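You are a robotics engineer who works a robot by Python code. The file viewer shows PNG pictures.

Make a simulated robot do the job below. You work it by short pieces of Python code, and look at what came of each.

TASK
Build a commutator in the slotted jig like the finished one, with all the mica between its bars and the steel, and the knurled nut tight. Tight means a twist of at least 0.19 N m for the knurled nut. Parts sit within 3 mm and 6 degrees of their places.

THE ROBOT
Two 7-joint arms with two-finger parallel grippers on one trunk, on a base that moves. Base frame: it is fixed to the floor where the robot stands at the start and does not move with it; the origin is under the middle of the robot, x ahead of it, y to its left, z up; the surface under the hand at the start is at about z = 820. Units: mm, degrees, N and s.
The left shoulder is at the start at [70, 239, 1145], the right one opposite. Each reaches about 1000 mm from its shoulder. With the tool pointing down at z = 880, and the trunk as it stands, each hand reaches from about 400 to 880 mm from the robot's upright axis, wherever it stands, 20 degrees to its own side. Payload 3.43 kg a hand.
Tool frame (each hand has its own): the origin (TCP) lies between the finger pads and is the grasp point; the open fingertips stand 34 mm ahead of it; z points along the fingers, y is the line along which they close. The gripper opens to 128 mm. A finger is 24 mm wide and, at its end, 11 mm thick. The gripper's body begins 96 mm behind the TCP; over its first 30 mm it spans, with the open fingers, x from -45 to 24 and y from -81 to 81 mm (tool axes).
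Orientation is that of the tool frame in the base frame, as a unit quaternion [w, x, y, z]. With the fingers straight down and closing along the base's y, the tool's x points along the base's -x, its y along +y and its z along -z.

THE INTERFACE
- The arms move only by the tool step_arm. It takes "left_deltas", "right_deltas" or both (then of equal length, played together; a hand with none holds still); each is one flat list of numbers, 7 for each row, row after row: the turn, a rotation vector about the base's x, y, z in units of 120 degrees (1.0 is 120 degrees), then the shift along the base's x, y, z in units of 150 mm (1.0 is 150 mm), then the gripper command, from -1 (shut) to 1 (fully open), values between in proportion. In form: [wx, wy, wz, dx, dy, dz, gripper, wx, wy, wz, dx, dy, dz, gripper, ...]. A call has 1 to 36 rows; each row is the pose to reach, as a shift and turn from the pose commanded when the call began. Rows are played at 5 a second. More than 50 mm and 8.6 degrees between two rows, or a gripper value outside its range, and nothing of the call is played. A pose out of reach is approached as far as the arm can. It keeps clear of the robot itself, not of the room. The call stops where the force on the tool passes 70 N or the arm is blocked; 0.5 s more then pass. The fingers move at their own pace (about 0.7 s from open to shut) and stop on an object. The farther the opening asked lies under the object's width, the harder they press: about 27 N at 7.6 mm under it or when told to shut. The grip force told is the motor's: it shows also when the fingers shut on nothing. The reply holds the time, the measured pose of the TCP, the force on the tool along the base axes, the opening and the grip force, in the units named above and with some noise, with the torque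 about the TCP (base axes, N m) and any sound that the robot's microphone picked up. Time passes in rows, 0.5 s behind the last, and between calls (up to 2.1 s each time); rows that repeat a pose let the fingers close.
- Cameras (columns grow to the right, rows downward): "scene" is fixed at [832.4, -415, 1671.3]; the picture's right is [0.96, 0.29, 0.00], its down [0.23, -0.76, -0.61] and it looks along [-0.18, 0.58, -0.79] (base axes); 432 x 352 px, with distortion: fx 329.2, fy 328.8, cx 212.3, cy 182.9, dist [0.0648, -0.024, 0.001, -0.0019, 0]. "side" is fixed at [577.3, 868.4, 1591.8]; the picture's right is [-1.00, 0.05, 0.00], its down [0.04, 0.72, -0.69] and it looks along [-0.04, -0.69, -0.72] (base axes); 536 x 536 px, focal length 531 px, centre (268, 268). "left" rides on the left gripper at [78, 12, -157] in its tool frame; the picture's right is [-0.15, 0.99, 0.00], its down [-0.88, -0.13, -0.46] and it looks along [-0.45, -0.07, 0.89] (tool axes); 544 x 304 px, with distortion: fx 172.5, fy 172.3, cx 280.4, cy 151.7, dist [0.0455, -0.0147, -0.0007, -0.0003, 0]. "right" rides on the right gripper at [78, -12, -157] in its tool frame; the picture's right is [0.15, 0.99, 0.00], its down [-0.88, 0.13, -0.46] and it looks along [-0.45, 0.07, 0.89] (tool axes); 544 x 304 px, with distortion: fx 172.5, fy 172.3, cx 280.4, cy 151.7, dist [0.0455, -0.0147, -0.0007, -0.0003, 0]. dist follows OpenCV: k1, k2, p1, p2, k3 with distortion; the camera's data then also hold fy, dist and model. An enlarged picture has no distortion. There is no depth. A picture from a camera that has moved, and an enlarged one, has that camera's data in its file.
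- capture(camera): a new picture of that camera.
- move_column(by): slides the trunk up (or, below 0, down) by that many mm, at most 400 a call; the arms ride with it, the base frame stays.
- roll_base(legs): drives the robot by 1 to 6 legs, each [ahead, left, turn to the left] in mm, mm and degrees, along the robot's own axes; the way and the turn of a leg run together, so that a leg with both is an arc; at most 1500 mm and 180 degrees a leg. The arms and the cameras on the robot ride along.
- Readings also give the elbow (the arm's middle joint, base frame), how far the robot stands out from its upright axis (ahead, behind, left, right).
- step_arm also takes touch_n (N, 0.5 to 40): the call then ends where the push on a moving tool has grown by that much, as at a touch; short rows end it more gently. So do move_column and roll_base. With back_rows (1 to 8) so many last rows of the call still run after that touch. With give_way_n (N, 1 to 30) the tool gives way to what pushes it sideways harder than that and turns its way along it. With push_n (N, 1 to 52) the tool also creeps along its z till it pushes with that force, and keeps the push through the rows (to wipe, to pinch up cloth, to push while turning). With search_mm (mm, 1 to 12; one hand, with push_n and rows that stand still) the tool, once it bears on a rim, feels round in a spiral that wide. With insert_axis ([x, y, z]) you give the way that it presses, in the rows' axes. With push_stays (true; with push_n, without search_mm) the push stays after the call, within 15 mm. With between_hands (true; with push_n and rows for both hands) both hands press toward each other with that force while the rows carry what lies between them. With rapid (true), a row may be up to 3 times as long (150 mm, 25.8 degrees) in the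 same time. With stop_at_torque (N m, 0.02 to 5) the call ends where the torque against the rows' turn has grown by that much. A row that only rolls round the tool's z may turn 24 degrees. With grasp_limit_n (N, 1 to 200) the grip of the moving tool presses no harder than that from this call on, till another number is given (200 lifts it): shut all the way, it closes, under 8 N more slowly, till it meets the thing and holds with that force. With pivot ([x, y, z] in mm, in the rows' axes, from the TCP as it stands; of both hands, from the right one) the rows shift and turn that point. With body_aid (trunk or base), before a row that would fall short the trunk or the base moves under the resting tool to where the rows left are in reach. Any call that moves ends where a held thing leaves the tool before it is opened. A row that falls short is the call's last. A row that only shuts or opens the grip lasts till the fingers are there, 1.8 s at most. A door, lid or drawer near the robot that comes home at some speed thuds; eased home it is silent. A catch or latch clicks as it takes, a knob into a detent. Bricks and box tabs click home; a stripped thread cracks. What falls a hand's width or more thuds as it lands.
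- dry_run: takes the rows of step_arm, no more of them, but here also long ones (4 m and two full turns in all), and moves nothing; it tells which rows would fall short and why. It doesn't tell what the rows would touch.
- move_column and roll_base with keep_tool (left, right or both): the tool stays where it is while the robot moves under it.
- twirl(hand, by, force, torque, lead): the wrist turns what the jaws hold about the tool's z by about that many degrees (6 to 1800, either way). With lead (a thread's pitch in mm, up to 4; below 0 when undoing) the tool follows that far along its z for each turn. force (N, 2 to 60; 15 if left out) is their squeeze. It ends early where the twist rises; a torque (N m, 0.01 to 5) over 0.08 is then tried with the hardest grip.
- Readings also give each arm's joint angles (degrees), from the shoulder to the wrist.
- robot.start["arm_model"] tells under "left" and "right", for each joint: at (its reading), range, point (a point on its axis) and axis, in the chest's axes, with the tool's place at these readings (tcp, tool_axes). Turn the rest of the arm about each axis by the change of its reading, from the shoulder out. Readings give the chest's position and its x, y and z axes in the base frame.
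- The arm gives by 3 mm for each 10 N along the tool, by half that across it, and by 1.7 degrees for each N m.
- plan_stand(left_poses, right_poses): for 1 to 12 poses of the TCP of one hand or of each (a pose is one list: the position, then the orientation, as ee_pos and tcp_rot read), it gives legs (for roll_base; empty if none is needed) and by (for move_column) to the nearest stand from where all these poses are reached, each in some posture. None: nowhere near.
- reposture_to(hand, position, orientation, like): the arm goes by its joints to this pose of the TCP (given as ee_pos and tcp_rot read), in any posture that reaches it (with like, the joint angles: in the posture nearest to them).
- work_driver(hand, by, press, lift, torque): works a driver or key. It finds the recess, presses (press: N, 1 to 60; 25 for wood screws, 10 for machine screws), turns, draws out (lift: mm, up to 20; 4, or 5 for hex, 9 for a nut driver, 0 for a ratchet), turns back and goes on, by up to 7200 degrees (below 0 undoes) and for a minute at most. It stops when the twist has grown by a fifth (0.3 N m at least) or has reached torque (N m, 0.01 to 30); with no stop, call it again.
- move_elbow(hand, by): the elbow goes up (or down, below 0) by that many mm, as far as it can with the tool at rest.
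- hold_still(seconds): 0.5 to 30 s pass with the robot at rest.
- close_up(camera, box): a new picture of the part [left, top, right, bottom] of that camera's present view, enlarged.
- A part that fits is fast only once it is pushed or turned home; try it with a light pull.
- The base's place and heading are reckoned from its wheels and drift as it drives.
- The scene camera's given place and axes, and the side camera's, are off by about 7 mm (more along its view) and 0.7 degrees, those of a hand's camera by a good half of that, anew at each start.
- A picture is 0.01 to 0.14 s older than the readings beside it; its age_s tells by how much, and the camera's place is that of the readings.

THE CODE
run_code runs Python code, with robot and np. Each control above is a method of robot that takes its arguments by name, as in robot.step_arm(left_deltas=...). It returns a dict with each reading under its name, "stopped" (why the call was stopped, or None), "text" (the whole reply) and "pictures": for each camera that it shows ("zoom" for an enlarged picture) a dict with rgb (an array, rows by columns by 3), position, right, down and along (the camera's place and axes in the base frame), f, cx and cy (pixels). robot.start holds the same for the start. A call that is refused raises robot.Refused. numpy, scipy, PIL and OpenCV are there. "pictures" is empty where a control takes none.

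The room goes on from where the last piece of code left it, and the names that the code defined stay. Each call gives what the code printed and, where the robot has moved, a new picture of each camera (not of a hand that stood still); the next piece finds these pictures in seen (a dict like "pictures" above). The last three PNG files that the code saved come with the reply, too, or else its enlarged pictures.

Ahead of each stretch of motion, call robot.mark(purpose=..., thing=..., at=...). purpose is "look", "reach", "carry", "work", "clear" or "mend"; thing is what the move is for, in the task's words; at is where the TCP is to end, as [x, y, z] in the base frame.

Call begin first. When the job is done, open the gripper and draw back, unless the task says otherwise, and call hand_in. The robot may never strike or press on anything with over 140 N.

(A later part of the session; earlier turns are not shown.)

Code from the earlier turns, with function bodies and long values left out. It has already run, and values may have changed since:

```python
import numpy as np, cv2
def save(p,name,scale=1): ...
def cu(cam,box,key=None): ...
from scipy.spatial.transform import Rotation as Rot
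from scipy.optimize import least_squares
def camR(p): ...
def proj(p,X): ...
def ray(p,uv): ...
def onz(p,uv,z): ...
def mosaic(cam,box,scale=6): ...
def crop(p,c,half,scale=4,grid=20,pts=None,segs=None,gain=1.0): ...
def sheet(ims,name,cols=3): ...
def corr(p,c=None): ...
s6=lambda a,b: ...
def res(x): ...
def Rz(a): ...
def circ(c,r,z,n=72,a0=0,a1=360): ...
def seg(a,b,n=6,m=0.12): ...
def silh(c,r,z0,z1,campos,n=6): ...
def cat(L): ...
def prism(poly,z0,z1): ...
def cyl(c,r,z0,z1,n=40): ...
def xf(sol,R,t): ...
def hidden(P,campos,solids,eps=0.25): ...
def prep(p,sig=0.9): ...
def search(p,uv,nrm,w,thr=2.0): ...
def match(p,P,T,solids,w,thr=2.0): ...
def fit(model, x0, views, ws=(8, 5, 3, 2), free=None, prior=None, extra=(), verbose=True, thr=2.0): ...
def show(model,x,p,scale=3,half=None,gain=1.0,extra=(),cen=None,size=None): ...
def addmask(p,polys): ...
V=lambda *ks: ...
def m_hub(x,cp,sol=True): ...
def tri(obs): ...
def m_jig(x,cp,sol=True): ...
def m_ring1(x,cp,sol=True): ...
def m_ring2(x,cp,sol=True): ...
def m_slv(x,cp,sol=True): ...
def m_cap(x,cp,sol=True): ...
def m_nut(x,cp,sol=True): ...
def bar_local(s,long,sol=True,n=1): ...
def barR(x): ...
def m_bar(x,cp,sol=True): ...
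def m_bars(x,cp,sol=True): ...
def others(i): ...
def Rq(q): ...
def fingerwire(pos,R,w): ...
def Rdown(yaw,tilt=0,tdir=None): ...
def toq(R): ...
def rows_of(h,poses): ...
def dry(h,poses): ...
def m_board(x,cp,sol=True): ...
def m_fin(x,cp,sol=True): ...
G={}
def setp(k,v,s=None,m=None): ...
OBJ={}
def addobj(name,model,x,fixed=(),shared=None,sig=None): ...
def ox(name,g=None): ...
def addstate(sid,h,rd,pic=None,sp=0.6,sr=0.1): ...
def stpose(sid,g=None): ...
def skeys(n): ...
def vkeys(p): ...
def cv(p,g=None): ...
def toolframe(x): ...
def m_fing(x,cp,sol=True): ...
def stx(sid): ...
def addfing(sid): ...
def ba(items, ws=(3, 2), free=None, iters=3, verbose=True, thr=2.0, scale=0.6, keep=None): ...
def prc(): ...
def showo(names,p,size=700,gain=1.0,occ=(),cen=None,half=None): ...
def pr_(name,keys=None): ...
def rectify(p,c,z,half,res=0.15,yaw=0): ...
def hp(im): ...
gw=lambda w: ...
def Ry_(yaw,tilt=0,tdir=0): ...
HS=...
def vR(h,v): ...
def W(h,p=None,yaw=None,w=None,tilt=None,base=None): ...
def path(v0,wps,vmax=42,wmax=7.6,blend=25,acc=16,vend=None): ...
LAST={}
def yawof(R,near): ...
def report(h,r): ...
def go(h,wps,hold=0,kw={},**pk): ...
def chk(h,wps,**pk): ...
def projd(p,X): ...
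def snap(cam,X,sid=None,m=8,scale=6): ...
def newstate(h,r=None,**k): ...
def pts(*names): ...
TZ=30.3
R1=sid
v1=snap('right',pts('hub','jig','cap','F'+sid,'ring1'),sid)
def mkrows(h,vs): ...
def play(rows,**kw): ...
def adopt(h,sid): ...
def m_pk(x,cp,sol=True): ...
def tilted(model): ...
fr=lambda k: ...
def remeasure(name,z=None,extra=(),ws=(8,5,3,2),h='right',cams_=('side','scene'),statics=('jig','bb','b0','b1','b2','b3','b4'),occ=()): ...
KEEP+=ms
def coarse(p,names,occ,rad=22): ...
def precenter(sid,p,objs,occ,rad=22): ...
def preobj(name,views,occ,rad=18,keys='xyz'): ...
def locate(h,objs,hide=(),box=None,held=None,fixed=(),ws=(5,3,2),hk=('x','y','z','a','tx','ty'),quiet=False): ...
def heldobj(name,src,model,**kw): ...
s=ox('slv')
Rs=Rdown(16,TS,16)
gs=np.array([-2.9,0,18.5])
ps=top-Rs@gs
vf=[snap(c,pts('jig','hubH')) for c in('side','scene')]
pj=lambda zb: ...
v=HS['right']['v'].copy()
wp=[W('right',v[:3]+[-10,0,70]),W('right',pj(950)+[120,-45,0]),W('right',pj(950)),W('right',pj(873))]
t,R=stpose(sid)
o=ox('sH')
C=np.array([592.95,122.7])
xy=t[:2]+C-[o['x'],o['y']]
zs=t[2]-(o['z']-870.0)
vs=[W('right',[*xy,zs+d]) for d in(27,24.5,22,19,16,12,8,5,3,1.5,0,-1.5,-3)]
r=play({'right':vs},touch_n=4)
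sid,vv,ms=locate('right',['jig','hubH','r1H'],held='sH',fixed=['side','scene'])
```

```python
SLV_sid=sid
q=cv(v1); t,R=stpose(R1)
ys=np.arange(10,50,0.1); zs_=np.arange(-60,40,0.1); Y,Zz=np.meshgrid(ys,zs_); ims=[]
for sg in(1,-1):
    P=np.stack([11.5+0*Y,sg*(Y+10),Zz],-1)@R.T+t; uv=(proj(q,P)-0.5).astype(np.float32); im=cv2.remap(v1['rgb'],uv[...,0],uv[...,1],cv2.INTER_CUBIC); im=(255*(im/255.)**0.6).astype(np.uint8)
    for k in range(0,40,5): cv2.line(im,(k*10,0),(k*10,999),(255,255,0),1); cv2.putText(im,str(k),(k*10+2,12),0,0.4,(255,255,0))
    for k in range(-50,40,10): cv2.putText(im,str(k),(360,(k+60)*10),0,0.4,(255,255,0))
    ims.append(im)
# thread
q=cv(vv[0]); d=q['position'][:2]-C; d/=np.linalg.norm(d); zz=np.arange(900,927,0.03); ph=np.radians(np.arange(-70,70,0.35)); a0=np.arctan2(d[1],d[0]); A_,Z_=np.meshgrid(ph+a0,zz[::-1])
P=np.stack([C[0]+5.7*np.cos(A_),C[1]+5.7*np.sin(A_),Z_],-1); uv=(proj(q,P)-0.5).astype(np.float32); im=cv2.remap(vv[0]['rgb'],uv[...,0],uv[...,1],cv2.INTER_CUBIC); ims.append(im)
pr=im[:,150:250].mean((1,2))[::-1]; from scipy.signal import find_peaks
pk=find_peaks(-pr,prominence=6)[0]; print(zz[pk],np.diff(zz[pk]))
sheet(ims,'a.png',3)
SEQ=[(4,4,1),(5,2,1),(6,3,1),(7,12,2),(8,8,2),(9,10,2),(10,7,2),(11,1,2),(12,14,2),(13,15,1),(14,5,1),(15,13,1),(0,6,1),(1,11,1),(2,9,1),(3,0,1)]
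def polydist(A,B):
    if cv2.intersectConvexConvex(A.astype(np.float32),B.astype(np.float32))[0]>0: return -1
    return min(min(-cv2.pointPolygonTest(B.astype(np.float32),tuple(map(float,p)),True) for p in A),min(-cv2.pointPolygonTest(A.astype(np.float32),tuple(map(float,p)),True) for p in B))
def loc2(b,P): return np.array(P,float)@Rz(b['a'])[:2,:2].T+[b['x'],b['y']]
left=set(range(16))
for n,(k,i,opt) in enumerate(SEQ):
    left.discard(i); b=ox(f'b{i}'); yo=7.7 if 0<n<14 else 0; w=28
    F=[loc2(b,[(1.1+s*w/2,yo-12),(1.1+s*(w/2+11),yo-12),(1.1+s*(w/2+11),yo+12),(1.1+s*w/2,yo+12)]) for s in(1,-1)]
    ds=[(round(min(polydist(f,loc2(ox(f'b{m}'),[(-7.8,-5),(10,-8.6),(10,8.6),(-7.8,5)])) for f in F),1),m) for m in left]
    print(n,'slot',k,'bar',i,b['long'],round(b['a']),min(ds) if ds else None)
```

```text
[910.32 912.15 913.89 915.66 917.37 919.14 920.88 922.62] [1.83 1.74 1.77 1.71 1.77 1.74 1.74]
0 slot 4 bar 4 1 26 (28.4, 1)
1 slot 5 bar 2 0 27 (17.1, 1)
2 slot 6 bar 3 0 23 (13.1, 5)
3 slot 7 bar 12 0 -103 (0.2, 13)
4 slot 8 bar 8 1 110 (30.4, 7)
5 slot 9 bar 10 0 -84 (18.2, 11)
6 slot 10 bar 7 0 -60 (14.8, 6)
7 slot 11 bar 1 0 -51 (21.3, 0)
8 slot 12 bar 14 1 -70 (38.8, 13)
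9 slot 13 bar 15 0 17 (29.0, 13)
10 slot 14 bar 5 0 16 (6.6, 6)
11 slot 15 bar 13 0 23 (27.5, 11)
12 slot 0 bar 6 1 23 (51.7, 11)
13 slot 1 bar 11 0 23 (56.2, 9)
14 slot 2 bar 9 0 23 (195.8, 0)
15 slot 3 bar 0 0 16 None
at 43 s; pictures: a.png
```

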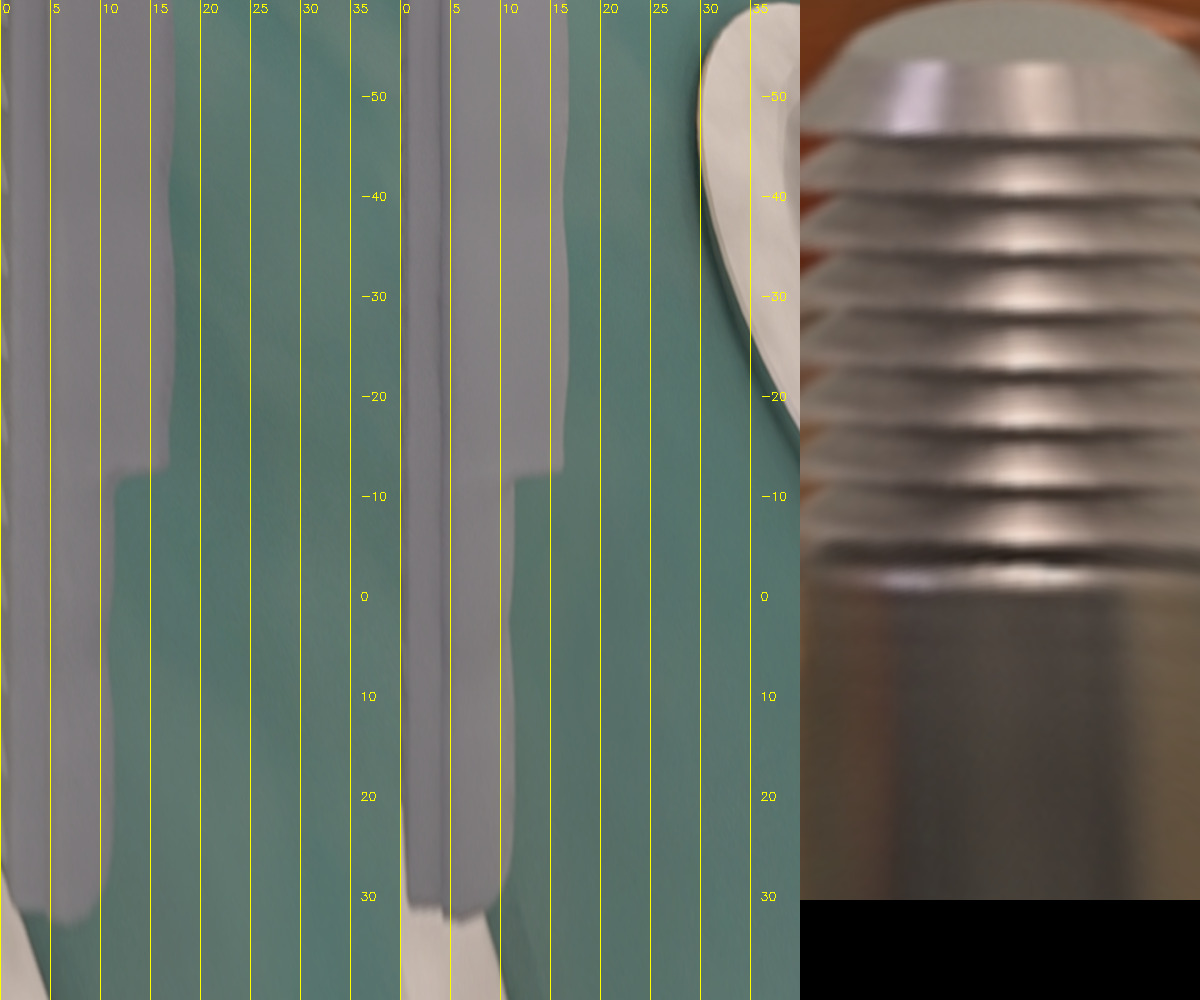

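```python
SEQ=[(4,4,1),(5,2,1),(6,13,1),(7,12,2),(8,8,2),(9,10,2),(10,7,2),(11,1,2),(12,14,2),(13,15,1),(14,11,1),(15,9,1),(0,6,1),(1,5,1),(2,3,1),(3,0,1)]
left=set(range(16))
for n,(k,i,opt) in enumerate(SEQ):
    left.discard(i); b=ox(f'b{i}'); yo=7.7 if 0<n<14 else 0; w=28
    F=[loc2(b,[(1.1+s*w/2,yo-12),(1.1+s*(w/2+11),yo-12),(1.1+s*(w/2+11),yo+12),(1.1+s*w/2,yo+12)]) for s in(1,-1)]
    ds=[(round(min(polydist(f,loc2(ox(f'b{m}'),[(-7.8,-5),(10,-8.6),(10,8.6),(-7.8,5)])) for f in F),1),m) for m in left]
    print((i,min(ds) if ds else None),end=' ')
def grasp_of(n):
    k,i,opt=SEQ[n]; b=ox(f'b{i}'); yo=7.7 if n<14 else 0.; dep=10.5 if n<14 else 6.0
    yaw=b['a']+90 if opt==1 else (b['a']-90)%360
    return np.array([*loc2(b,[((b['xi']+b['xo'])/2,yo)])[0],b['z']+b['H']-dep+TZ]),yaw
g,yaw=grasp_of(0); print(g,yaw)
t,R=stpose(SLV_sid); HS['right']['v'][:3]=t+[0,0,-1.5]; v=HS['right']['v'].copy()
wr=[W('right',v[:3]+[-22,-6,40],w=66),W('right',v[:3]+[-75,-30,85],w=70,tilt=30),W('right',[520,-150,985],yaw=0,tilt=0,w=104)]
HS['left']['v'][:3]=stpose('L0')[0]
wl=[W('left',g+[0,14,75],yaw=yaw-12,w=36),W('left',g+[0,0,24],yaw=yaw,w=28)]
chk('right',wr); chk('left',wl)
```

```text
(4, (28.4, 1)) (2, (17.1, 1)) (13, (7.4, 12)) (12, (15.6, 11)) (8, (30.4, 7)) (10, (18.2, 11)) (7, (14.8, 6)) (1, (21.3, 0)) (14, (44.5, 15)) (15, (67.0, 11)) (11, (56.2, 9)) (9, (93.2, 6)) (6, (22.2, 5)) (5, (22.8, 3)) (3, (26.7, 0)) (0, None) [455.07 326.4  903.62] 116.08015399968116
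12 rows: every row is in reach
19 rows: every row is in reach
at 43 s; pictures: scene, side
```

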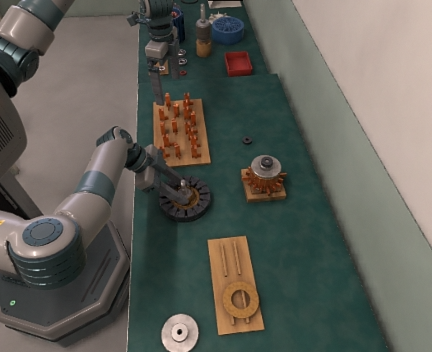

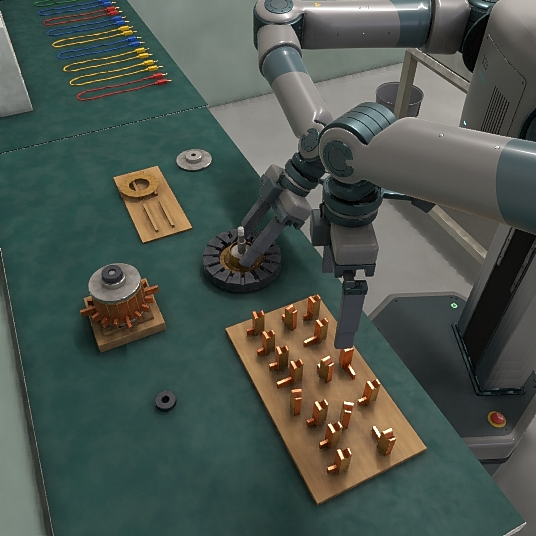

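```python
robot.mark(purpose='clear',thing='mica sleeve',at=[520,-150,985])
r=play({'right':[W('right',w=64)]})
robot.mark(purpose='reach',thing='long-lug bar',at=[float(a) for a in g])
vl=path(HS['left']['v'],wl); vr=path(HS['right']['v'],wr)
r=play({'left':vl+[vl[-1]],'right':vr})
ONB=set(range(16))
near=lambda i,d=130:[f'b{m}' for m in sorted(ONB) if np.hypot(G[f'b{m}.x']-G[f'b{i}.x'],G[f'b{m}.y']-G[f'b{i}.y'])<d]
sid,vv,ms=locate('left',near(4,170)+['bb','jig'],box=near(4,170)+['jig'])
sheet([showo(near(4,170)+['F'+sid],vv[0],1500,1.1)],'a.png',1)
```

```text
right t=44.1 stop=None pos=[578.3 120.9 880.1] d=[-2.44  1.51 -0.87] rot_err=[-0.11 -0.11  0.32] F=[-0.6, -0.2, -0.4] T=[-0.02, -0.01, 0.0] w=63.7 ff=0.0 j=[91, 5, -103, 111, -132, 80, -82]
    ["right joints allow a turn about the tool's z of: [300.0, -120.0]"]
left t=49.1 stop=None pos=[452.4 326.7 928.8] d=[-2.67  0.3   1.18] rot_err=[-0.19  0.12 -0.25] F=[-0.6, -0.2, -0.1] T=[-0.02, -0.02, 0.02] w=28.1 ff=0.1 j=[-38, 134, 22, 130, -76, 52, -6]
    ["left joints allow a turn about the tool's z of: [170.0, -180.0]", "right joints allow a turn about the tool's z of: [290.0, -70.0]"]
right t=49.1 stop=None pos=[ 517.6 -152.4  983.8] d=[-2.4 -2.4 -1.2] rot_err=[0.11 0.11 0.  ] F=[0.0, 0.1, 0.6] T=[-0.02, 0.01, -0.03] w=104.3 ff=0.0 j=[99, 38, -89, 118, -81, 92, -100]
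    ["left joints allow a turn about the tool's z of: [170.0, -180.0]", "right joints allow a turn about the tool's z of: [290.0, -70.0]"]
tcp [453.21 326.93 928.35] off aim [-1.85  0.53  0.73] rot [-0.11  0.36 -0.07] vs reading [ 0.38  0.09 -1.14]
{'le:b0': (63, 0.5), 'le:b1': (79, 0.44), 'le:b2': (70, 0.5), 'le:b3': (58, 0.36), 'le:b4': (76, 0.43), 'le:b5': (70, 0.4), 'le:b6': (76, 0.49), 'le:b7': (12, 0.74), 'le:b8': (77, 0.34), 'le:b9': (38, 0.2), 'le:b10': (64, 0.4), 'le:b12': (18, 0.62), 'le:bb': (28, 0.29)}
at 49 s; pictures: scene, right, left, side, a.png
```

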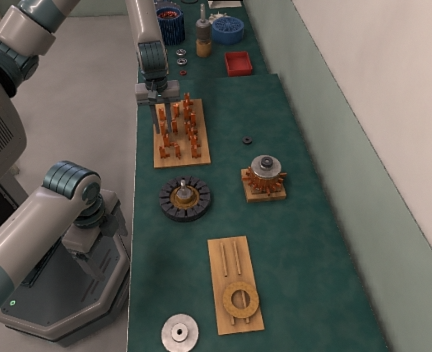

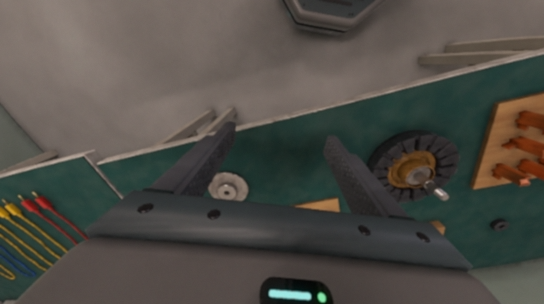

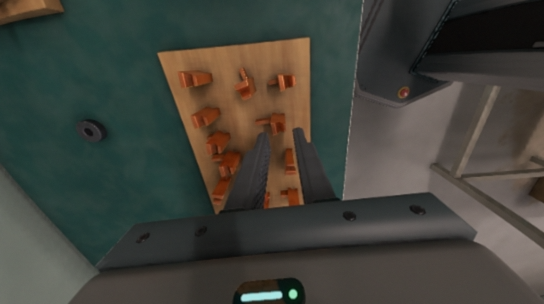

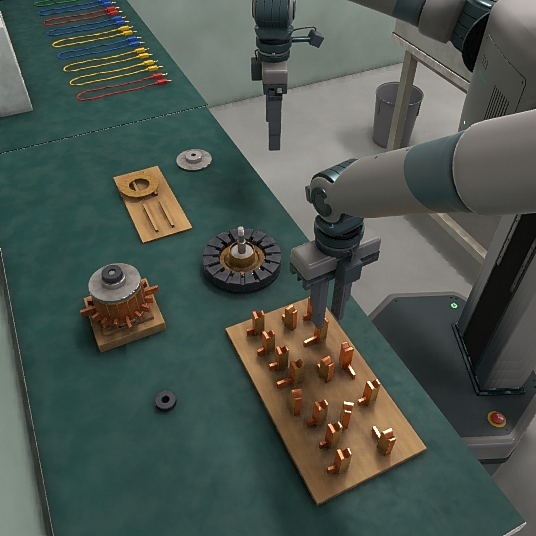

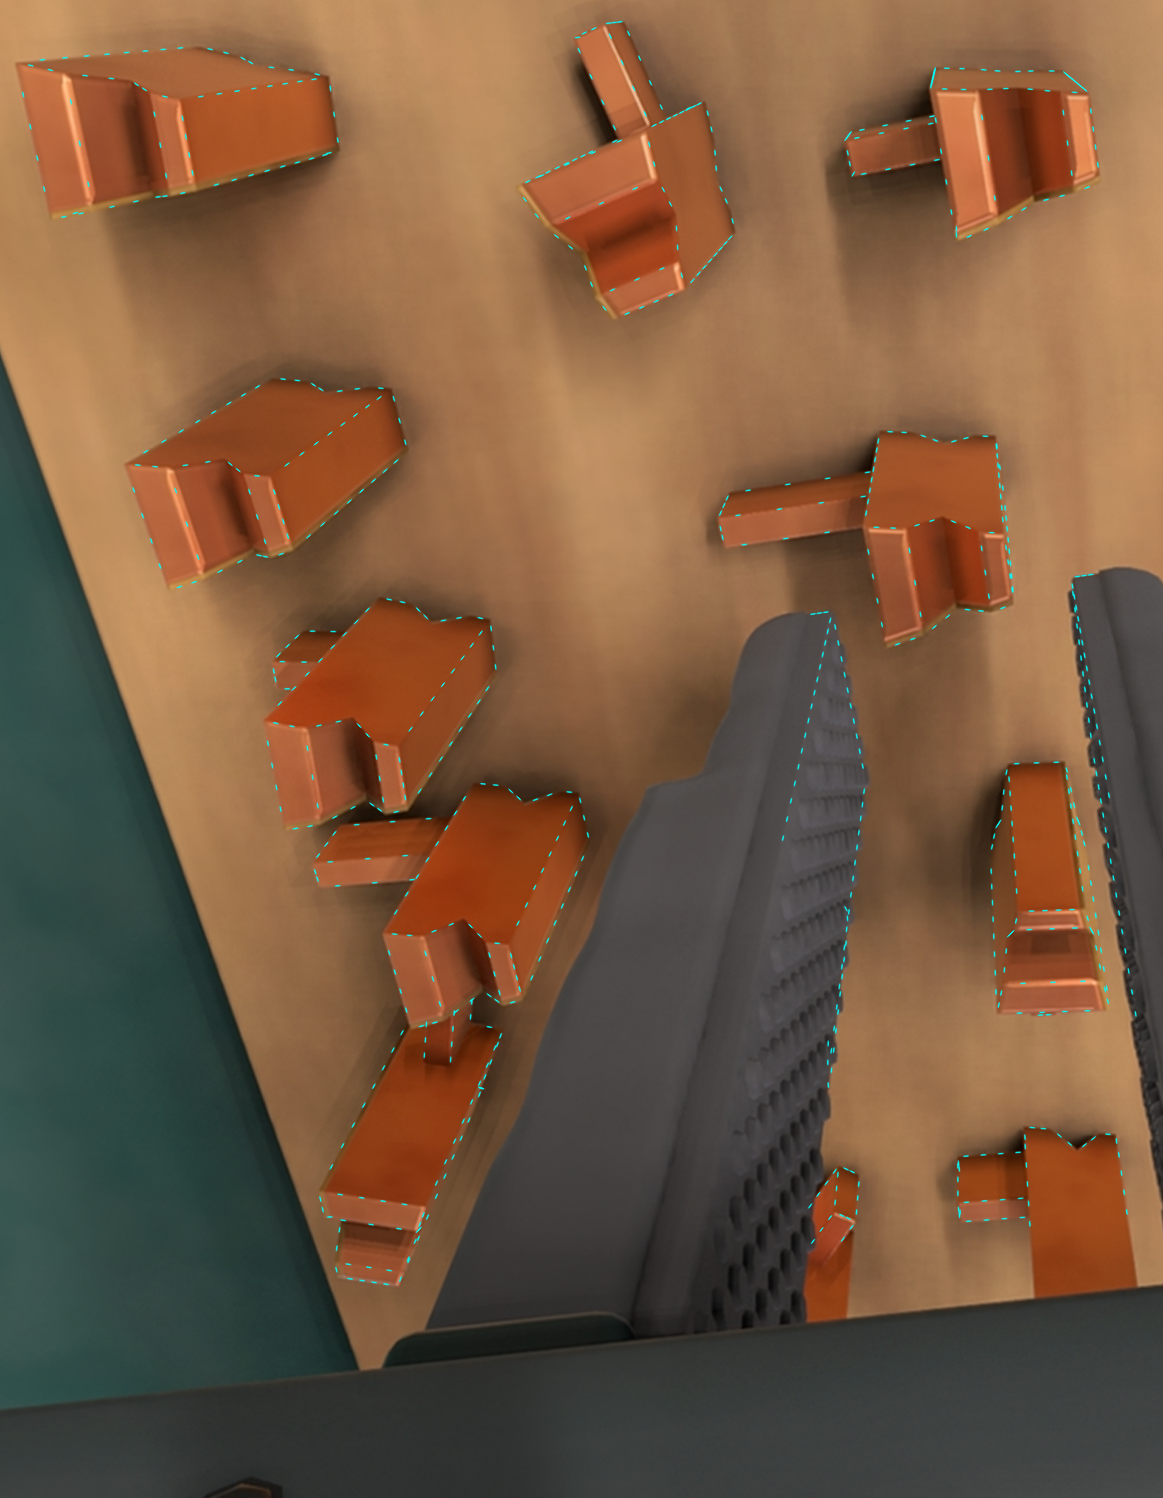

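```python
vF=[snap(c,pts('F'+sid)) for c in('side','scene')]
KEEP0=[m for m in KEEP if m[1] not in('fin',)]
ms=ba([(vv[0],near(4,170)+['bb','F'+sid],[])]+[(v,['F'+sid],[]) for v in vF],ws=(2.5,2),iters=2,keep=KEEP0,free=lambda k:k.startswith(('left.',sid+'.','L0.','bs.','bars.','F'+sid,'bb.')) or (k[0]=='b' and k[1].isdigit())); prc(); pr_('b4'); pr_('F'+sid)
sheet([showo(['F'+sid],v,600,1.3) for v in vF+[vv[0]]],'a.png',3)
KEEP0+=ms
def do_pick(n,sid):
    k,i,opt=SEQ[n]; adopt('left',sid); e=HS['left']['E']; HS['left']['E']=np.where(np.abs(e)>0.3,e*0.5,0)*[1,1,1]
    g,yaw=grasp_of(n); v=HS['left']['v'].copy()
    robot.mark(purpose='reach',thing='long-lug bar' if G.get(f'b{i}.long',OBJ[f'b{i}']['x']['long']) else 'bar',at=[float(a) for a in g])
    vs=path(v,[W('left',g+[0,0,0.6*(v[2]-g[2])],yaw=yaw),W('left',g,yaw=yaw,w=26)],vmax=14,acc=8,blend=5)
    vs+=[vs[-1],W('left',w=0,base=vs[-1])]
    r=play({'left':vs},grasp_limit_n=20)
    return r
r=do_pick(0,sid)
```

```text
med 0.353 n 12529
side [-0.19  0.04 -0.19 -4.13 -3.5  -6.39] [0 0 0 0 0 0]
scene [-0.04  0.38  0.95  7.29 -0.84  4.1 ] [0 0 0 0 0 0]
left [ 0.24 -0.38  0.01 -0.03  0.01  0.3 ] [0.07 0.04 0.03 0.13 0.22 0.1 ]
right [ 0.05 -0.26  0.17  0.34  0.71  1.06] [0 0 0 0 0 0]
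b4 {'x': 457.52, 'y': 319.01, 'z': 834.29, 'a': 26.11, 'long': 1.0, 'xi': -7.86, 'xo': 10.01, 'wi': 4.93, 'wo': 8.51, 'H': 49.53, 'vw': 4.64, 'vd': 5.74, 'lw': 2.36, 'lh': 13.45, 'ls': 13.53, 'll': 25.48, 'l0': 0.0}
FL12 {'r0': -0.01, 'r1': 0.17, 'r2': 0.08, 't0': 0.39, 't1': 0.07, 't2': -0.97, 'w': 28.12, 'po': 0.78, 'tz': 30.22, 'pw': 11.76, 'sl': 0.0}
seen [453.22 326.91 928.52] off aim [-1.84  0.51  0.91] rot [-0.16  0.37 -0.07] vs reading [ 0.39  0.07 -0.97]
left t=50.7 stop=None pos=[455.2 325.5 904.4] d=[ 0.11 -0.9   0.78] rot_err=[-0.25  0.02 -0.22] F=[-0.5, -0.8, 0.4] T=[-0.04, 0.05, 0.0] w=17.7 ff=16.4 j=[-41, 135, 22, 130, -80, 49, -3]
    ["left joints allow a turn about the tool's z of: [170.0, -180.0]"]
at 51 s; pictures: scene, left, side, a.png
```

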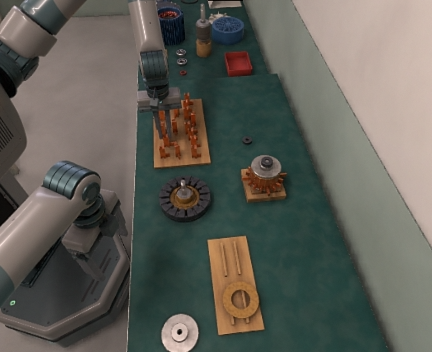

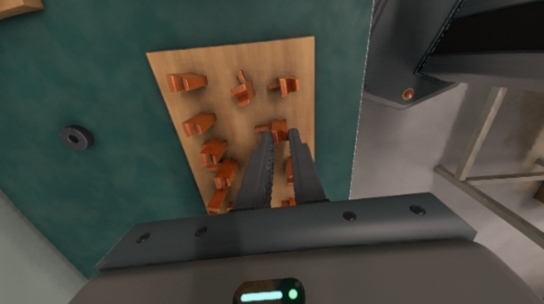

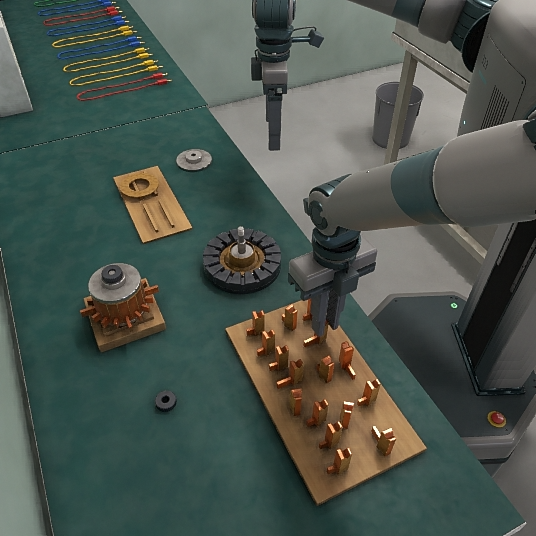

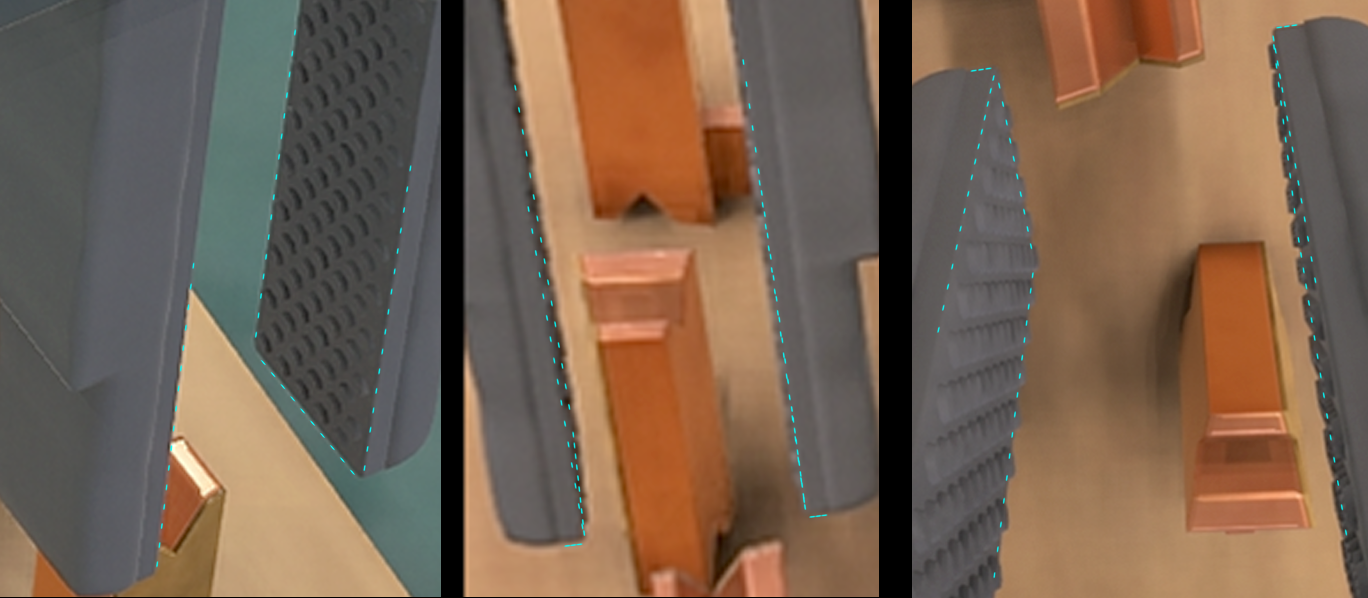

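```python
PLACED={}; RV=34.1; SEAT=844.1; C=np.array([592.95,122.6])
def slot(k): return G['jig.a']+22.5*k
def slotpos(k,dr=0,dl=0): return C+(Rz(slot(k))@[RV+dr,dl,0])[:2]
def body_pts(b):
    xl=b['xo']+(b['ll'] if b['long'] else b['ls']); P=[]
    for z in(0,12,25,37,49.5): P+=[(b['xi'],s*b['wi'],z) for s in(1,0,-1)]+[(b['xo'],s*b['wo'],z) for s in(1,0,-1)]+[(1,s*6.7,z) for s in(1,-1)]
    for x in np.linspace(b['xo'],xl,4): P+=[(x,s*2.5,z) for s in(1,-1) for z in(0,13.5)]
    return np.array(P)
def fing_pts(w): return np.array([(x,s*(w/2+y),z) for s in(1,-1) for x in(-12,-4,4,12) for y,z in((0,TZ),(5,TZ),(11,TZ-1),(0,15),(11,15),(11,0),(17.5,-12),(17.5,-30))])
def scene_solids(skip=()):
    S={}
    for n in [f'b{m}' for m in ONB]+[f'p{k}' for k in PLACED]+['hubH','sH']:
        if n not in skip: S[n]=OBJ[n]['model'](ox(n),np.array([0,0,3000.]),True)[2]
    S['jig']=[cyl(C,77.5,820,854.3)]; S['fin']=[cyl((811,246),72,820,950)]
    return S
def clearance(vs,v0,held=None,skip=(),h='left'):
    S=scene_solids(skip); vv_=np.array([v0]+list(vs)); D=np.vstack([np.linspace(a,b,5)[1:] for a,b in zip(vv_[:-1],vv_[1:])]); P=[]
    for v in D:
        R=vR(h,v); q=fing_pts(max(v[5],18) if held is not None else v[5])
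        if held is not None: q=np.vstack([q,held])
        P.append(q@R.T+v[:3])
    P=np.array(P); out=[]
    for n,ss in S.items():
        d=np.min([(P@N.T-dd).max(-1) for N,dd in ss],0).min(1); out.append((round(float(d.min()),1),n,int(d.argmin()//4)))
    return sorted(out)[:4]
def plan_carry(n):
    k,i,opt=SEQ[n]; b=ox(f'b{i}'); g,yaw=grasp_of(n); th=slot(k)
    da=(th-b['a']+180)%360-180; y2=yaw+da
    off=Rz(-b['a'])@(g-[b['x'],b['y'],b['z']]); dl=(2.0 if n<14 else 1.5 if n==14 else 0); dr=6 if n<15 else 9
    hov=np.r_[slotpos(k,dr,dl),860.]; tcp=hov+Rz(th)@off
    held=(body_pts(b)@Rz(b['a']).T+[b['x'],b['y'],b['z']]-g)@Rdown(yaw)
    v=HS['left']['v'].copy()
    for top in(912,925,938,948):
        z=top+off[2]; u=(tcp-v[:3])[:2]; u/=np.linalg.norm(u)
        wp=[W('left',[v[0],v[1],v[2]+70]),W('left',[*(v[:2]+u*45),max(z,v[2]+76)],yaw=yaw+0.2*da),W('left',[tcp[0],tcp[1],z],yaw=y2),W('left',tcp,yaw=y2)]
        vs=path(v,wp,vmax=38,blend=[16,30,14],acc=14)
        c1=clearance(vs,v,held,skip=[f'b{i}','jig','sH']+[f'p{q}' for q in PLACED]); 
        hi=[a for a in vs if np.linalg.norm(a[:2]-tcp[:2])>3]; c2=clearance(hi+[vs[len(hi)]],v,held,skip=[f'b{i}']+[f'b{m}' for m in ONB])
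        if min(c[0] for c in c1 if c[1]=='hubH' or 1)>6 and c2[0][0]>3: break
    print('top',top,'rows',len(vs),'clear',c1[:2],c2[:2],'end',clearance([vs[-1]],vs[-2],held,skip=[f'b{i}'])[:3],'yaw',round(yaw),round(y2))
    return vs,hov,th,off,min(c1[0][0],c2[0][0])
def do_carry(n):
    k,i,opt=SEQ[n]; vs,hov,th,off,cl=plan_carry(n)
    t=robot.dry_run(left_deltas=mkrows('left',vs))['text']
    if 'every row' not in t or cl<3: print(t,cl); return None
    robot.mark(purpose='carry',thing='long-lug bar' if OBJ[f'b{i}']['x']['long'] else 'bar',at=[float(a) for a in np.r_[slotpos(k),SEAT]+Rz(th)@off])
    r=play({'left':vs+[vs[-1]]}); ONB.discard(i)
    heldobj('H',f'b{i}',m_bar,x=hov[0],y=hov[1],z=hov[2],a=th)
    return look_held(n)
def look_held(n,show_=True):
    k,i,opt=SEQ[n]; pl=[f'p{q}' for q in PLACED]
    sid,vv,ms=locate('left',['jig','hubH','sH','r1H']+pl,box=['jig','hubH'],held='H',fixed=['side','scene'],quiet=True)
    o=ox('H'); t,R=stpose(sid); Rb=barR(o); print('bar vs slot (r,l,z)',Rz(-slot(k))@([o['x'],o['y'],o['z']]-np.r_[slotpos(k),SEAT]),'da',round((o['a']-slot(k)+180)%360-180,2),'tcp in bar',Rb.T@(t-[o['x'],o['y'],o['z']]),{a[0][:2]:b for a,b in ba.info.items() if a[1]=='H'})
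    if show_: sheet([showo(['H'],v,500,1.1,occ=['F'+sid,'jig','hubH','sH']+pl,half=(90,90) if v['cam']=='scene' else (130,130) if v['cam']=='side' else (170,170)) for v in vv],'a.png',3)
    return sid,vv
sid,vv=do_carry(0)
```

```text
top 948 rows 19 clear [(5.7, 'jig', 18), (9.7, 'hubH', 18)] [(26.9, 'hubH', 14), (68.7, 'sH', 14)] end [(5.7, 'jig', 0), (7.0, 'sH', 0), (9.7, 'hubH', 0)] yaw 116 203
left hand would fall short: row 17, 18, 19 (row 17: joint 1, 2 at its end (1 is at the shoulder); short by 12.0 mm and 0.0 degrees; another posture of the arm reaches the last pose; with body_aid the robot looks for a place from which the rows are in reach) 5.7
Traceback (most recent call last):
  File "code42", line 57, in <module>
    sid,vv=do_carry(0)
    ^^^^^^
TypeError: cannot unpack non-iterable NoneType object
at 51 s; pictures: scene, side
```

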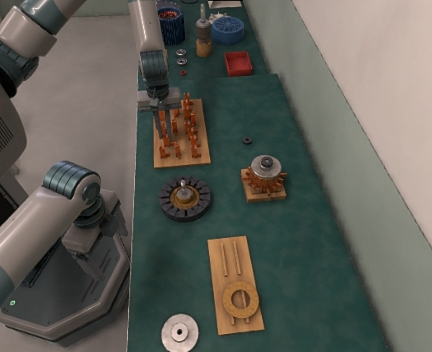

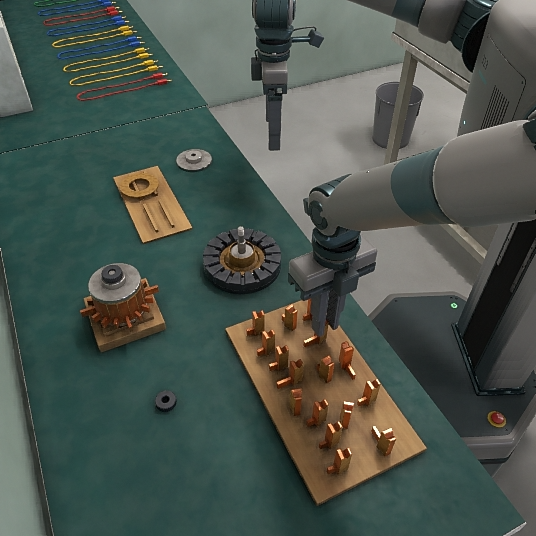

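```python
AM=robot.start['arm_model']
def fk(h,q,all_=False):
    m=AM[h]; R=np.eye(3); t=np.zeros(3); J=[]
    for i in range(7):
        a=np.array(m['axis'][i]); a=a/np.linalg.norm(a); p=np.array(m['point'][i]); Ri=Rot.from_rotvec(a*np.radians(q[i]-m['at'][i])).as_matrix()
        J.append(R@p+t); t=R@(p-Ri@p)+t; R=R@Ri
    Rt=np.array(m['tool_axes']).T; u,s_,vt=np.linalg.svd(Rt)
    return (R@np.array(m['tcp'])+t,R@(u@vt),np.array(J))
rd=LAST['r']; CH=np.array(rd['chest position']); qL=np.array(rd['left_joint angles']); print(fk('left',qL)[0]+CH,rd['left_ee_pos'],qL)
RNG=np.array(AM['left']['range'])
def ik(h,p,R,q0,wq=0.02):
    def r(q):
        t,Rr,_=fk(h,q); return np.r_[t-p,np.degrees(Rot.from_matrix(Rr@R.T).as_rotvec())*3,wq*(q-q0)]
    so=least_squares(r,np.clip(q0,RNG[:,0]+1,RNG[:,1]-1),bounds=(RNG[:,0],RNG[:,1])); return so.x,np.linalg.norm(so.fun[:6])
def dev(qa,qb):
    Q=np.linspace(qa,qb,30); F=[fk('left',q) for q in Q]; P=np.array([f[0] for f in F])+CH; a,b=P[0],P[-1]; d=b-a
    tt=np.clip((P-a)@d/(d@d+1e-9),0,1); return np.linalg.norm(P-a-tt[:,None]*d,axis=1).max().round(),P.min(0).round(),P.max(0).round(),round(max(np.degrees(np.arccos(-f[1][2,2])) for f in F))
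for pa,pb in(([455,326,1050],[560,190,1050]),([455,326,1050],[455,326,1050]),([420,450,1050],[480,350,1050])):
    qa,e=ik('left',np.array(pa)-CH,Rdown(116),qL)
    for like in([90,40,-90,110,-90,90,30],[130,45,-120,110,-70,60,30],[60,45,-60,110,-110,110,30]):
        qb,e2=ik('left',np.array(pb)-CH,Rdown(160),np.array(like,float)); print(pa,qa.round(),pb,qb.round(),round(e2,1),dev(qa,qb))
def allposes():
    o=[]
    for n,(k,i,opt) in enumerate(SEQ):
        g,yaw=grasp_of(n); b=ox(f'b{i}'); th=slot(k); y2=yaw+(th-b['a']+180)%360-180; off=Rz(-b['a'])@(g-[b['x'],b['y'],b['z']]); p=np.r_[slotpos(k),SEAT]+Rz(th)@off
        o+=[(g,yaw),(g+[0,0,90],yaw),(p,y2),(p+[0,0,100],y2)]
    return o
for bx,by,bh in((0,0,0),(70,-20,-11),(50,-40,-12),(60,-60,-8),(80,-100,0),(100,-120,4)):
    Rb=Rz(bh); worst=0; Q=[]
    for p,yaw in allposes()[::1]:
        q0=np.array([-50,128,50,120,-80,70,yaw-130.]); q,e=ik('left',Rb.T@(p-[bx,by,0])-CH,Rb.T@Rdown(yaw),q0); worst=max(worst,e); Q.append(q)
    Q=np.array(Q); sh=Rb@[69.4,-239.5,0]+[bx,by,0]
    print((bx,by,bh),round(worst,1),Q.min(0).round(),Q.max(0).round(),'right: ring2',round(np.hypot(826.5-sh[0],-129.6-sh[1])),'jig',round(np.hypot(593-sh[0],122-sh[1])))
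```

```text
[451.4  324.91 907.89] [455.2, 325.5, 904.4] [-41.2 134.8  21.7 130.2 -79.5  48.7  -3.1]
[455, 326, 1050] [-26. 132.  29. 125. -60.  67. -15.] [560, 190, 1050] [103.  40. -86. 107. -77.  99.  49.] 0.0 (np.float64(150.0), array([423., 190., 969.]), array([ 560.,  471., 1066.]), 29)
[455, 326, 1050] [-26. 132.  29. 125. -60.  67. -15.] [560, 190, 1050] [ 129.   34. -124.  107.  -61.   73.   39.] 0.0 (np.float64(132.0), array([427., 170., 968.]), array([ 560.,  453., 1063.]), 42)
[455, 326, 1050] [-26. 132.  29. 125. -60.  67. -15.] [560, 190, 1050] [ 87.  36. -63. 107. -85. 115.  52.] 0.0 (np.float64(159.0), array([421., 190., 964.]), array([ 560.,  478., 1066.]), 23)
[455, 326, 1050] [-26. 132.  29. 125. -60.  67. -15.] [455, 326, 1050] [104.  63. -83. 125. -73. 102.  44.] 0.0 (np.float64(157.0), array([ 382.,  326., 1002.]), array([ 455.,  466., 1072.]), 19)
[455, 326, 1050] [-26. 132.  29. 125. -60.  67. -15.] [455, 326, 1050] [ 140.   58. -129.  125.  -67.   81.   36.] 0.0 (np.float64(150.0), array([389., 300., 985.]), array([ 455.,  461., 1068.]), 30)
[455, 326, 1050] [-26. 132.  29. 125. -60.  67. -15.] [455, 326, 1050] [ 83.  59. -56. 125. -76. 115.  48.] 0.0 (np.float64(155.0), array([ 380.,  326., 1007.]), array([ 455.,  462., 1071.]), 15)
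[420, 450, 1050] [ -8. 118.  11. 123. -65.  77. -30.] [480, 350, 1050] [103.  64. -83. 120. -75. 103.  38.] 0.0 (np.float64(63.0), array([386., 350., 989.]), array([ 480.,  491., 1050.]), 17)
[420, 450, 1050] [ -8. 118.  11. 123. -65.  77. -30.] [480, 350, 1050] [ 139.   59. -130.  120.  -68.   83.   31.] 0.0 (np.float64(85.0), array([388., 326., 968.]), array([ 480.,  486., 1050.]), 27)
[420, 450, 1050] [ -8. 118.  11. 123. -65.  77. -30.] [480, 350, 1050] [ 83.  61. -57. 120. -79. 115.  41.] 0.0 (np.float64(60.0), array([387., 350., 996.]), array([ 480.,  489., 1050.]), 13)
(0, 0, 0) 56.4 [ -66.   87.  -13.   99.  -91.   53. -104.] [  5. 147.  74. 133. -69.  97. 140.] right: ring2 765 jig 636
(70, -20, -11) 13.9 [ -66.   57.  -58.  117.  -94.   34. -122.] [ 25. 142.  87. 144. -61. 115. 155.] right: ring2 747 jig 635
(50, -40, -12) 1.2 [ -66.   58.  -59.  113.  -96.   36. -110.] [ 25. 140.  86. 144. -60. 115. 150.] right: ring2 775 jig 666
(60, -60, -8) 0.0 [ -64.   65.  -58.  110.  -96.   36. -127.] [ 22. 140.  79. 143. -60. 115. 148.] right: ring2 752 jig 657
(80, -100, 0) 0.0 [ -62.   71.  -40.  104.  -95.   39. -129.] [ 15. 145.  76. 139. -64. 115. 142.] right: ring2 709 jig 640
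(100, -120, 4) 0.0 [ -63.   75.  -35.  102.  -95.   42. -130.] [ 13. 146.  72. 138. -65. 113. 140.] right: ring2 679 jig 626
at 51 s; pictures: none, as the robot has not moved
```

```python
k,i,opt=SEQ[0]; b=ox(f'b{i}'); g,yaw=grasp_of(0); th=slot(k); y2=yaw+th-b['a']; off=Rz(-b['a'])@(g-[b['x'],b['y'],b['z']])
hov=np.r_[slotpos(k,6,2),860.]; tcp=hov+Rz(th)@off; print(tcp,y2)
pb=np.array([tcp[0],tcp[1],1035.])
qb,e=ik('left',pb-CH,Rdown(y2),np.array([95,35,-88,107,-82,95,90.])); print(qb,e)
v=HS['left']['v'].copy(); wp=[W('left',v[:3]+[0,0,70]),W('left',[v[0]+10,v[1],1045])]
if chk('left',wp):
    robot.mark(purpose='carry',thing='long-lug bar',at=[float(a) for a in np.r_[slotpos(k),SEAT]+Rz(th)@off])
    r=go('left',wp,vmax=38); ONB.discard(i)
    try:
        r=robot.reposture_to(hand='left',position=[float(a) for a in pb],orientation=[float(a) for a in toq(Rdown(y2))],like=[float(a) for a in qb])
        HS['left']['v']=W('left',pb,yaw=y2); report('left',r); LAST['r']=r
    except robot.Refused as ex: print('refused',ex)
```

```text
[568.21 156.91 929.33] 202.53825198464648
[100.56  35.62 -85.33 105.53 -78.52  98.    93.62] 0.0008492249310106689
7 rows: every row is in reach
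left t=52.6 stop=None pos=[ 464.4  327.7 1046.1] d=[-0.69  1.3   1.1 ] rot_err=[ 0.07 -0.32 -0.12] F=[0.9, -0.4, -1.0] T=[0.02, 0.01, -0.02] w=17.7 ff=16.7 j=[-25, 134, 27, 124, -59, 65, -16]
    ["left joints allow a turn about the tool's z of: [160.0, -200.0]"]
refused it found no way there; nothing moved
at 53 s; pictures: scene, left, side
```

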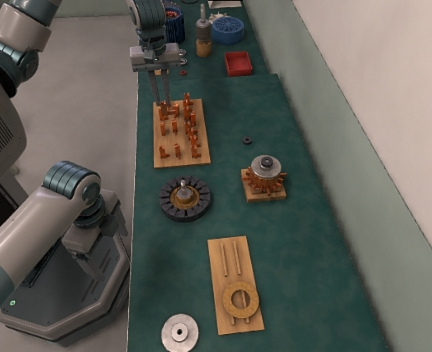

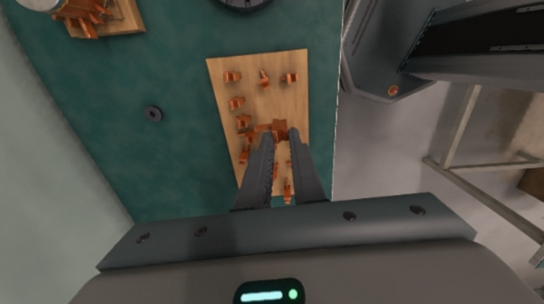

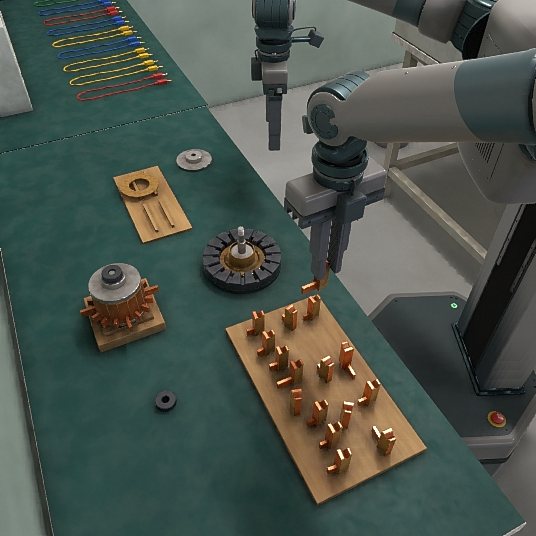

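```python
qa=np.array(LAST['r']['left_joint angles']); CH=np.array(LAST['r']['chest position']); e0=np.array(LAST['r']['left_ee_pos'])-fk('left',qa)[0]-CH; print(qa,e0)
res_=[]
for pbx in([568,157],[540,220],[510,270],[480,310],[465,327]):
  for z in(990,1010,1030,1050):
    for like in([100,40,-88,110,-80,98,60],[80,40,-60,110,-85,112,60],[120,40,-110,110,-70,82,60]):
        pb=np.array([*pbx,z],float); yw=116+(y2-116)*np.clip((327-pbx[1])/170,0,1); like=np.array(like,float); like[6]=yw-110
        qb,e2=ik('left',pb-CH,Rdown(yw),like); d,lo,hi,tl=dev(qa,qb); lo2=min(fk('left',qa)[0][2],fk('left',qb)[0][2])+CH[2]
        res_.append((lo2-lo[2],d,lo[2],tl,pb,yw,qb))
for r_ in res_:
    if r_[0]<52: print(round(r_[0]),r_[1:4],r_[4],round(r_[5]),r_[6].round())
```

```text
[-25.4 133.8  27.3 124.5 -59.3  64.8 -16.1] [ 3.53  2.26 -4.01]
50 (np.float64(160.0), np.float64(940.0), 25) [540. 220. 990.] 170 [ 98.  46. -88. 114. -82.  95.  59.]
50 (np.float64(151.0), np.float64(940.0), 33) [540. 220. 990.] 170 [ 116.   43. -112.  114.  -74.   79.   56.]
41 (np.float64(163.0), np.float64(949.0), 22) [510. 270. 990.] 145 [ 98.  54. -88. 120. -81.  95.  31.]
40 (np.float64(166.0), np.float64(950.0), 16) [510. 270. 990.] 145 [ 77.  50. -60. 120. -87. 112.  33.]
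45 (np.float64(157.0), np.float64(945.0), 29) [510. 270. 990.] 145 [ 118.   51. -114.  120.  -75.   81.   28.]
48 (np.float64(161.0), np.float64(962.0), 22) [ 510.  270. 1010.] 145 [100.  53. -87. 119. -79.  97.  31.]
47 (np.float64(164.0), np.float64(963.0), 17) [ 510.  270. 1010.] 145 [ 79.  49. -59. 119. -85. 114.  34.]
33 (np.float64(168.0), np.float64(957.0), 19) [480. 310. 990.] 125 [ 99.  61. -87. 124. -80.  96.   9.]
29 (np.float64(167.0), np.float64(961.0), 13) [480. 310. 990.] 125 [ 76.  57. -58. 124. -85. 111.  11.]
40 (np.float64(164.0), np.float64(950.0), 26) [480. 310. 990.] 125 [ 120.   59. -114.  124.  -76.   83.    6.]
40 (np.float64(165.0), np.float64(970.0), 20) [ 480.  310. 1010.] 125 [100.  60. -86. 123. -78.  98.   9.]
35 (np.float64(164.0), np.float64(975.0), 14) [ 480.  310. 1010.] 125 [ 78.  56. -57. 123. -82. 113.  11.]
47 (np.float64(163.0), np.float64(963.0), 26) [ 480.  310. 1010.] 125 [ 121.   59. -113.  123.  -74.   85.    5.]
47 (np.float64(164.0), np.float64(983.0), 20) [ 480.  310. 1030.] 125 [102.  60. -85. 122. -76. 100.   9.]
43 (np.float64(162.0), np.float64(987.0), 15) [ 480.  310. 1030.] 125 [ 80.  56. -56. 122. -80. 115.  12.]
51 (np.float64(161.0), np.float64(999.0), 16) [ 480.  310. 1050.] 125 [ 84.  56. -58. 121. -78. 115.  12.]
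30 (np.float64(168.0), np.float64(960.0), 18) [465. 327. 990.] 116 [ 99.  64. -87. 126. -80.  96.  -1.]
24 (np.float64(165.0), np.float64(966.0), 12) [465. 327. 990.] 116 [ 75.  60. -57. 126. -84. 110.   1.]
38 (np.float64(166.0), np.float64(952.0), 24) [465. 327. 990.] 116 [ 121.   62. -114.  126.  -77.   85.   -4.]
36 (np.float64(167.0), np.float64(974.0), 18) [ 465.  327. 1010.] 116 [101.  64. -86. 125. -78.  98.  -1.]
30 (np.float64(163.0), np.float64(980.0), 13) [ 465.  327. 1010.] 116 [ 78.  60. -56. 125. -81. 112.   1.]
44 (np.float64(165.0), np.float64(966.0), 25) [ 465.  327. 1010.] 116 [ 122.   62. -113.  125.  -75.   86.   -4.]
43 (np.float64(166.0), np.float64(987.0), 19) [ 465.  327. 1030.] 116 [103.  63. -85. 124. -76. 100.  -1.]
37 (np.float64(162.0), np.float64(993.0), 14) [ 465.  327. 1030.] 116 [ 80.  59. -55. 124. -79. 114.   2.]
51 (np.float64(165.0), np.float64(999.0), 20) [ 465.  327. 1050.] 116 [104.  63. -84. 123. -74. 102.  -1.]
45 (np.float64(162.0), np.float64(1005.0), 15) [ 465.  327. 1050.] 116 [ 83.  59. -56. 123. -77. 115.   2.]
at 53 s; pictures: none, as the robot has not moved
```

```python
pb=np.array([480,310,1030.]); yw=130
qb,e2=ik('left',pb-CH,Rdown(yw),np.array([86,57,-64,122,-80,110,15.])); print(qb,dev(qa,qb))
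try:
    r=robot.reposture_to(hand='left',position=[float(a) for a in pb],orientation=[float(a) for a in toq(Rdown(yw))],like=[float(a) for a in qb])
    HS['left']['v']=W('left',pb,yaw=yw); report('left',r); LAST['r']=r
    wp=[W('left',[tcp[0],tcp[1],995],yaw=y2),W('left',tcp,yaw=y2)]
    chk('left',wp)
    for n in range(16):
        P=allposes()[4*n:4*n+4]; t=robot.dry_run(left_deltas=mkrows('left',[W('left',P[1][0],yaw=P[1][1]),W('left',P[0][0],yaw=P[0][1]),W('left',P[1][0],yaw=P[1][1]),W('left',P[3][0],yaw=P[3][1]),W('left',P[2][0],yaw=P[2][1])]))['text']; print(n,t[:200])
except robot.Refused as ex: print('refused',ex)
```

```text
[ 85.99  57.65 -63.97 122.4  -79.06 110.16  16.24] (np.float64(163.0), array([391., 310., 987.]), array([ 480.,  471., 1069.]), 16)
refused it found no way there; nothing moved
at 53 s; pictures: scene, side
```

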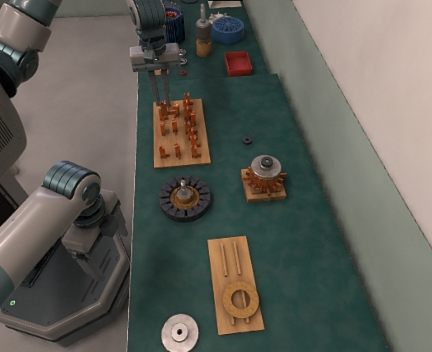

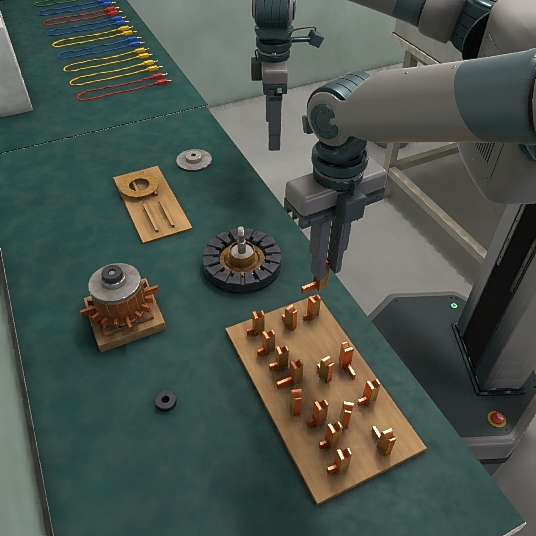

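```python
cands=[]
for pbx,yw in(([568,157],200),([530,230],165),([490,300],135),([465,327],116),([450,390],125),([430,450],125)):
    for z in(1030,1050,1080):
        for like in([100,50,-85,115,-78,98],[80,50,-58,115,-82,112],[125,50,-115,115,-72,82],[60,60,-40,115,-85,114]):
            pb=np.array([*pbx,z],float); qb,e2=ik('left',pb-CH,Rdown(yw),np.array(like+[yw-112.]))
            if e2<1: cands.append((pb,yw,qb))
done=False; msgs={}
for pb,yw,qb in cands:
    try:
        r=robot.reposture_to(hand='left',position=[float(a) for a in pb],orientation=[float(a) for a in toq(Rdown(yw))],like=[float(a) for a in qb])
        print('taken',pb,yw,qb,dev(qa,qb)); HS['left']['v']=W('left',pb,yaw=yw); report('left',r); LAST['r']=r; done=True; break
    except robot.Refused as ex: msgs[str(ex)]=msgs.get(str(ex),0)+1
print(done,msgs)
```

```text
taken [ 450.  390. 1030.] 125 [ 128.99   70.08 -116.47  123.65  -73.53   91.97   -4.17] (np.float64(127.0), array([375., 325., 980.]), array([ 461.,  493., 1076.]), 21)
left t=61.0 stop=None pos=[ 449.7  390.1 1030.8] d=[-0.3  0.1  0.8] rot_err=[-0.05  0.15 -0.03] F=[-0.1, 0.3, -0.3] T=[0.04, -0.01, 0.02] w=17.7 ff=15.9 j=[125, 71, -111, 124, -74, 94, -3]
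True {'it found no way there; nothing moved': 50}
at 61 s; pictures: scene, left, side
```

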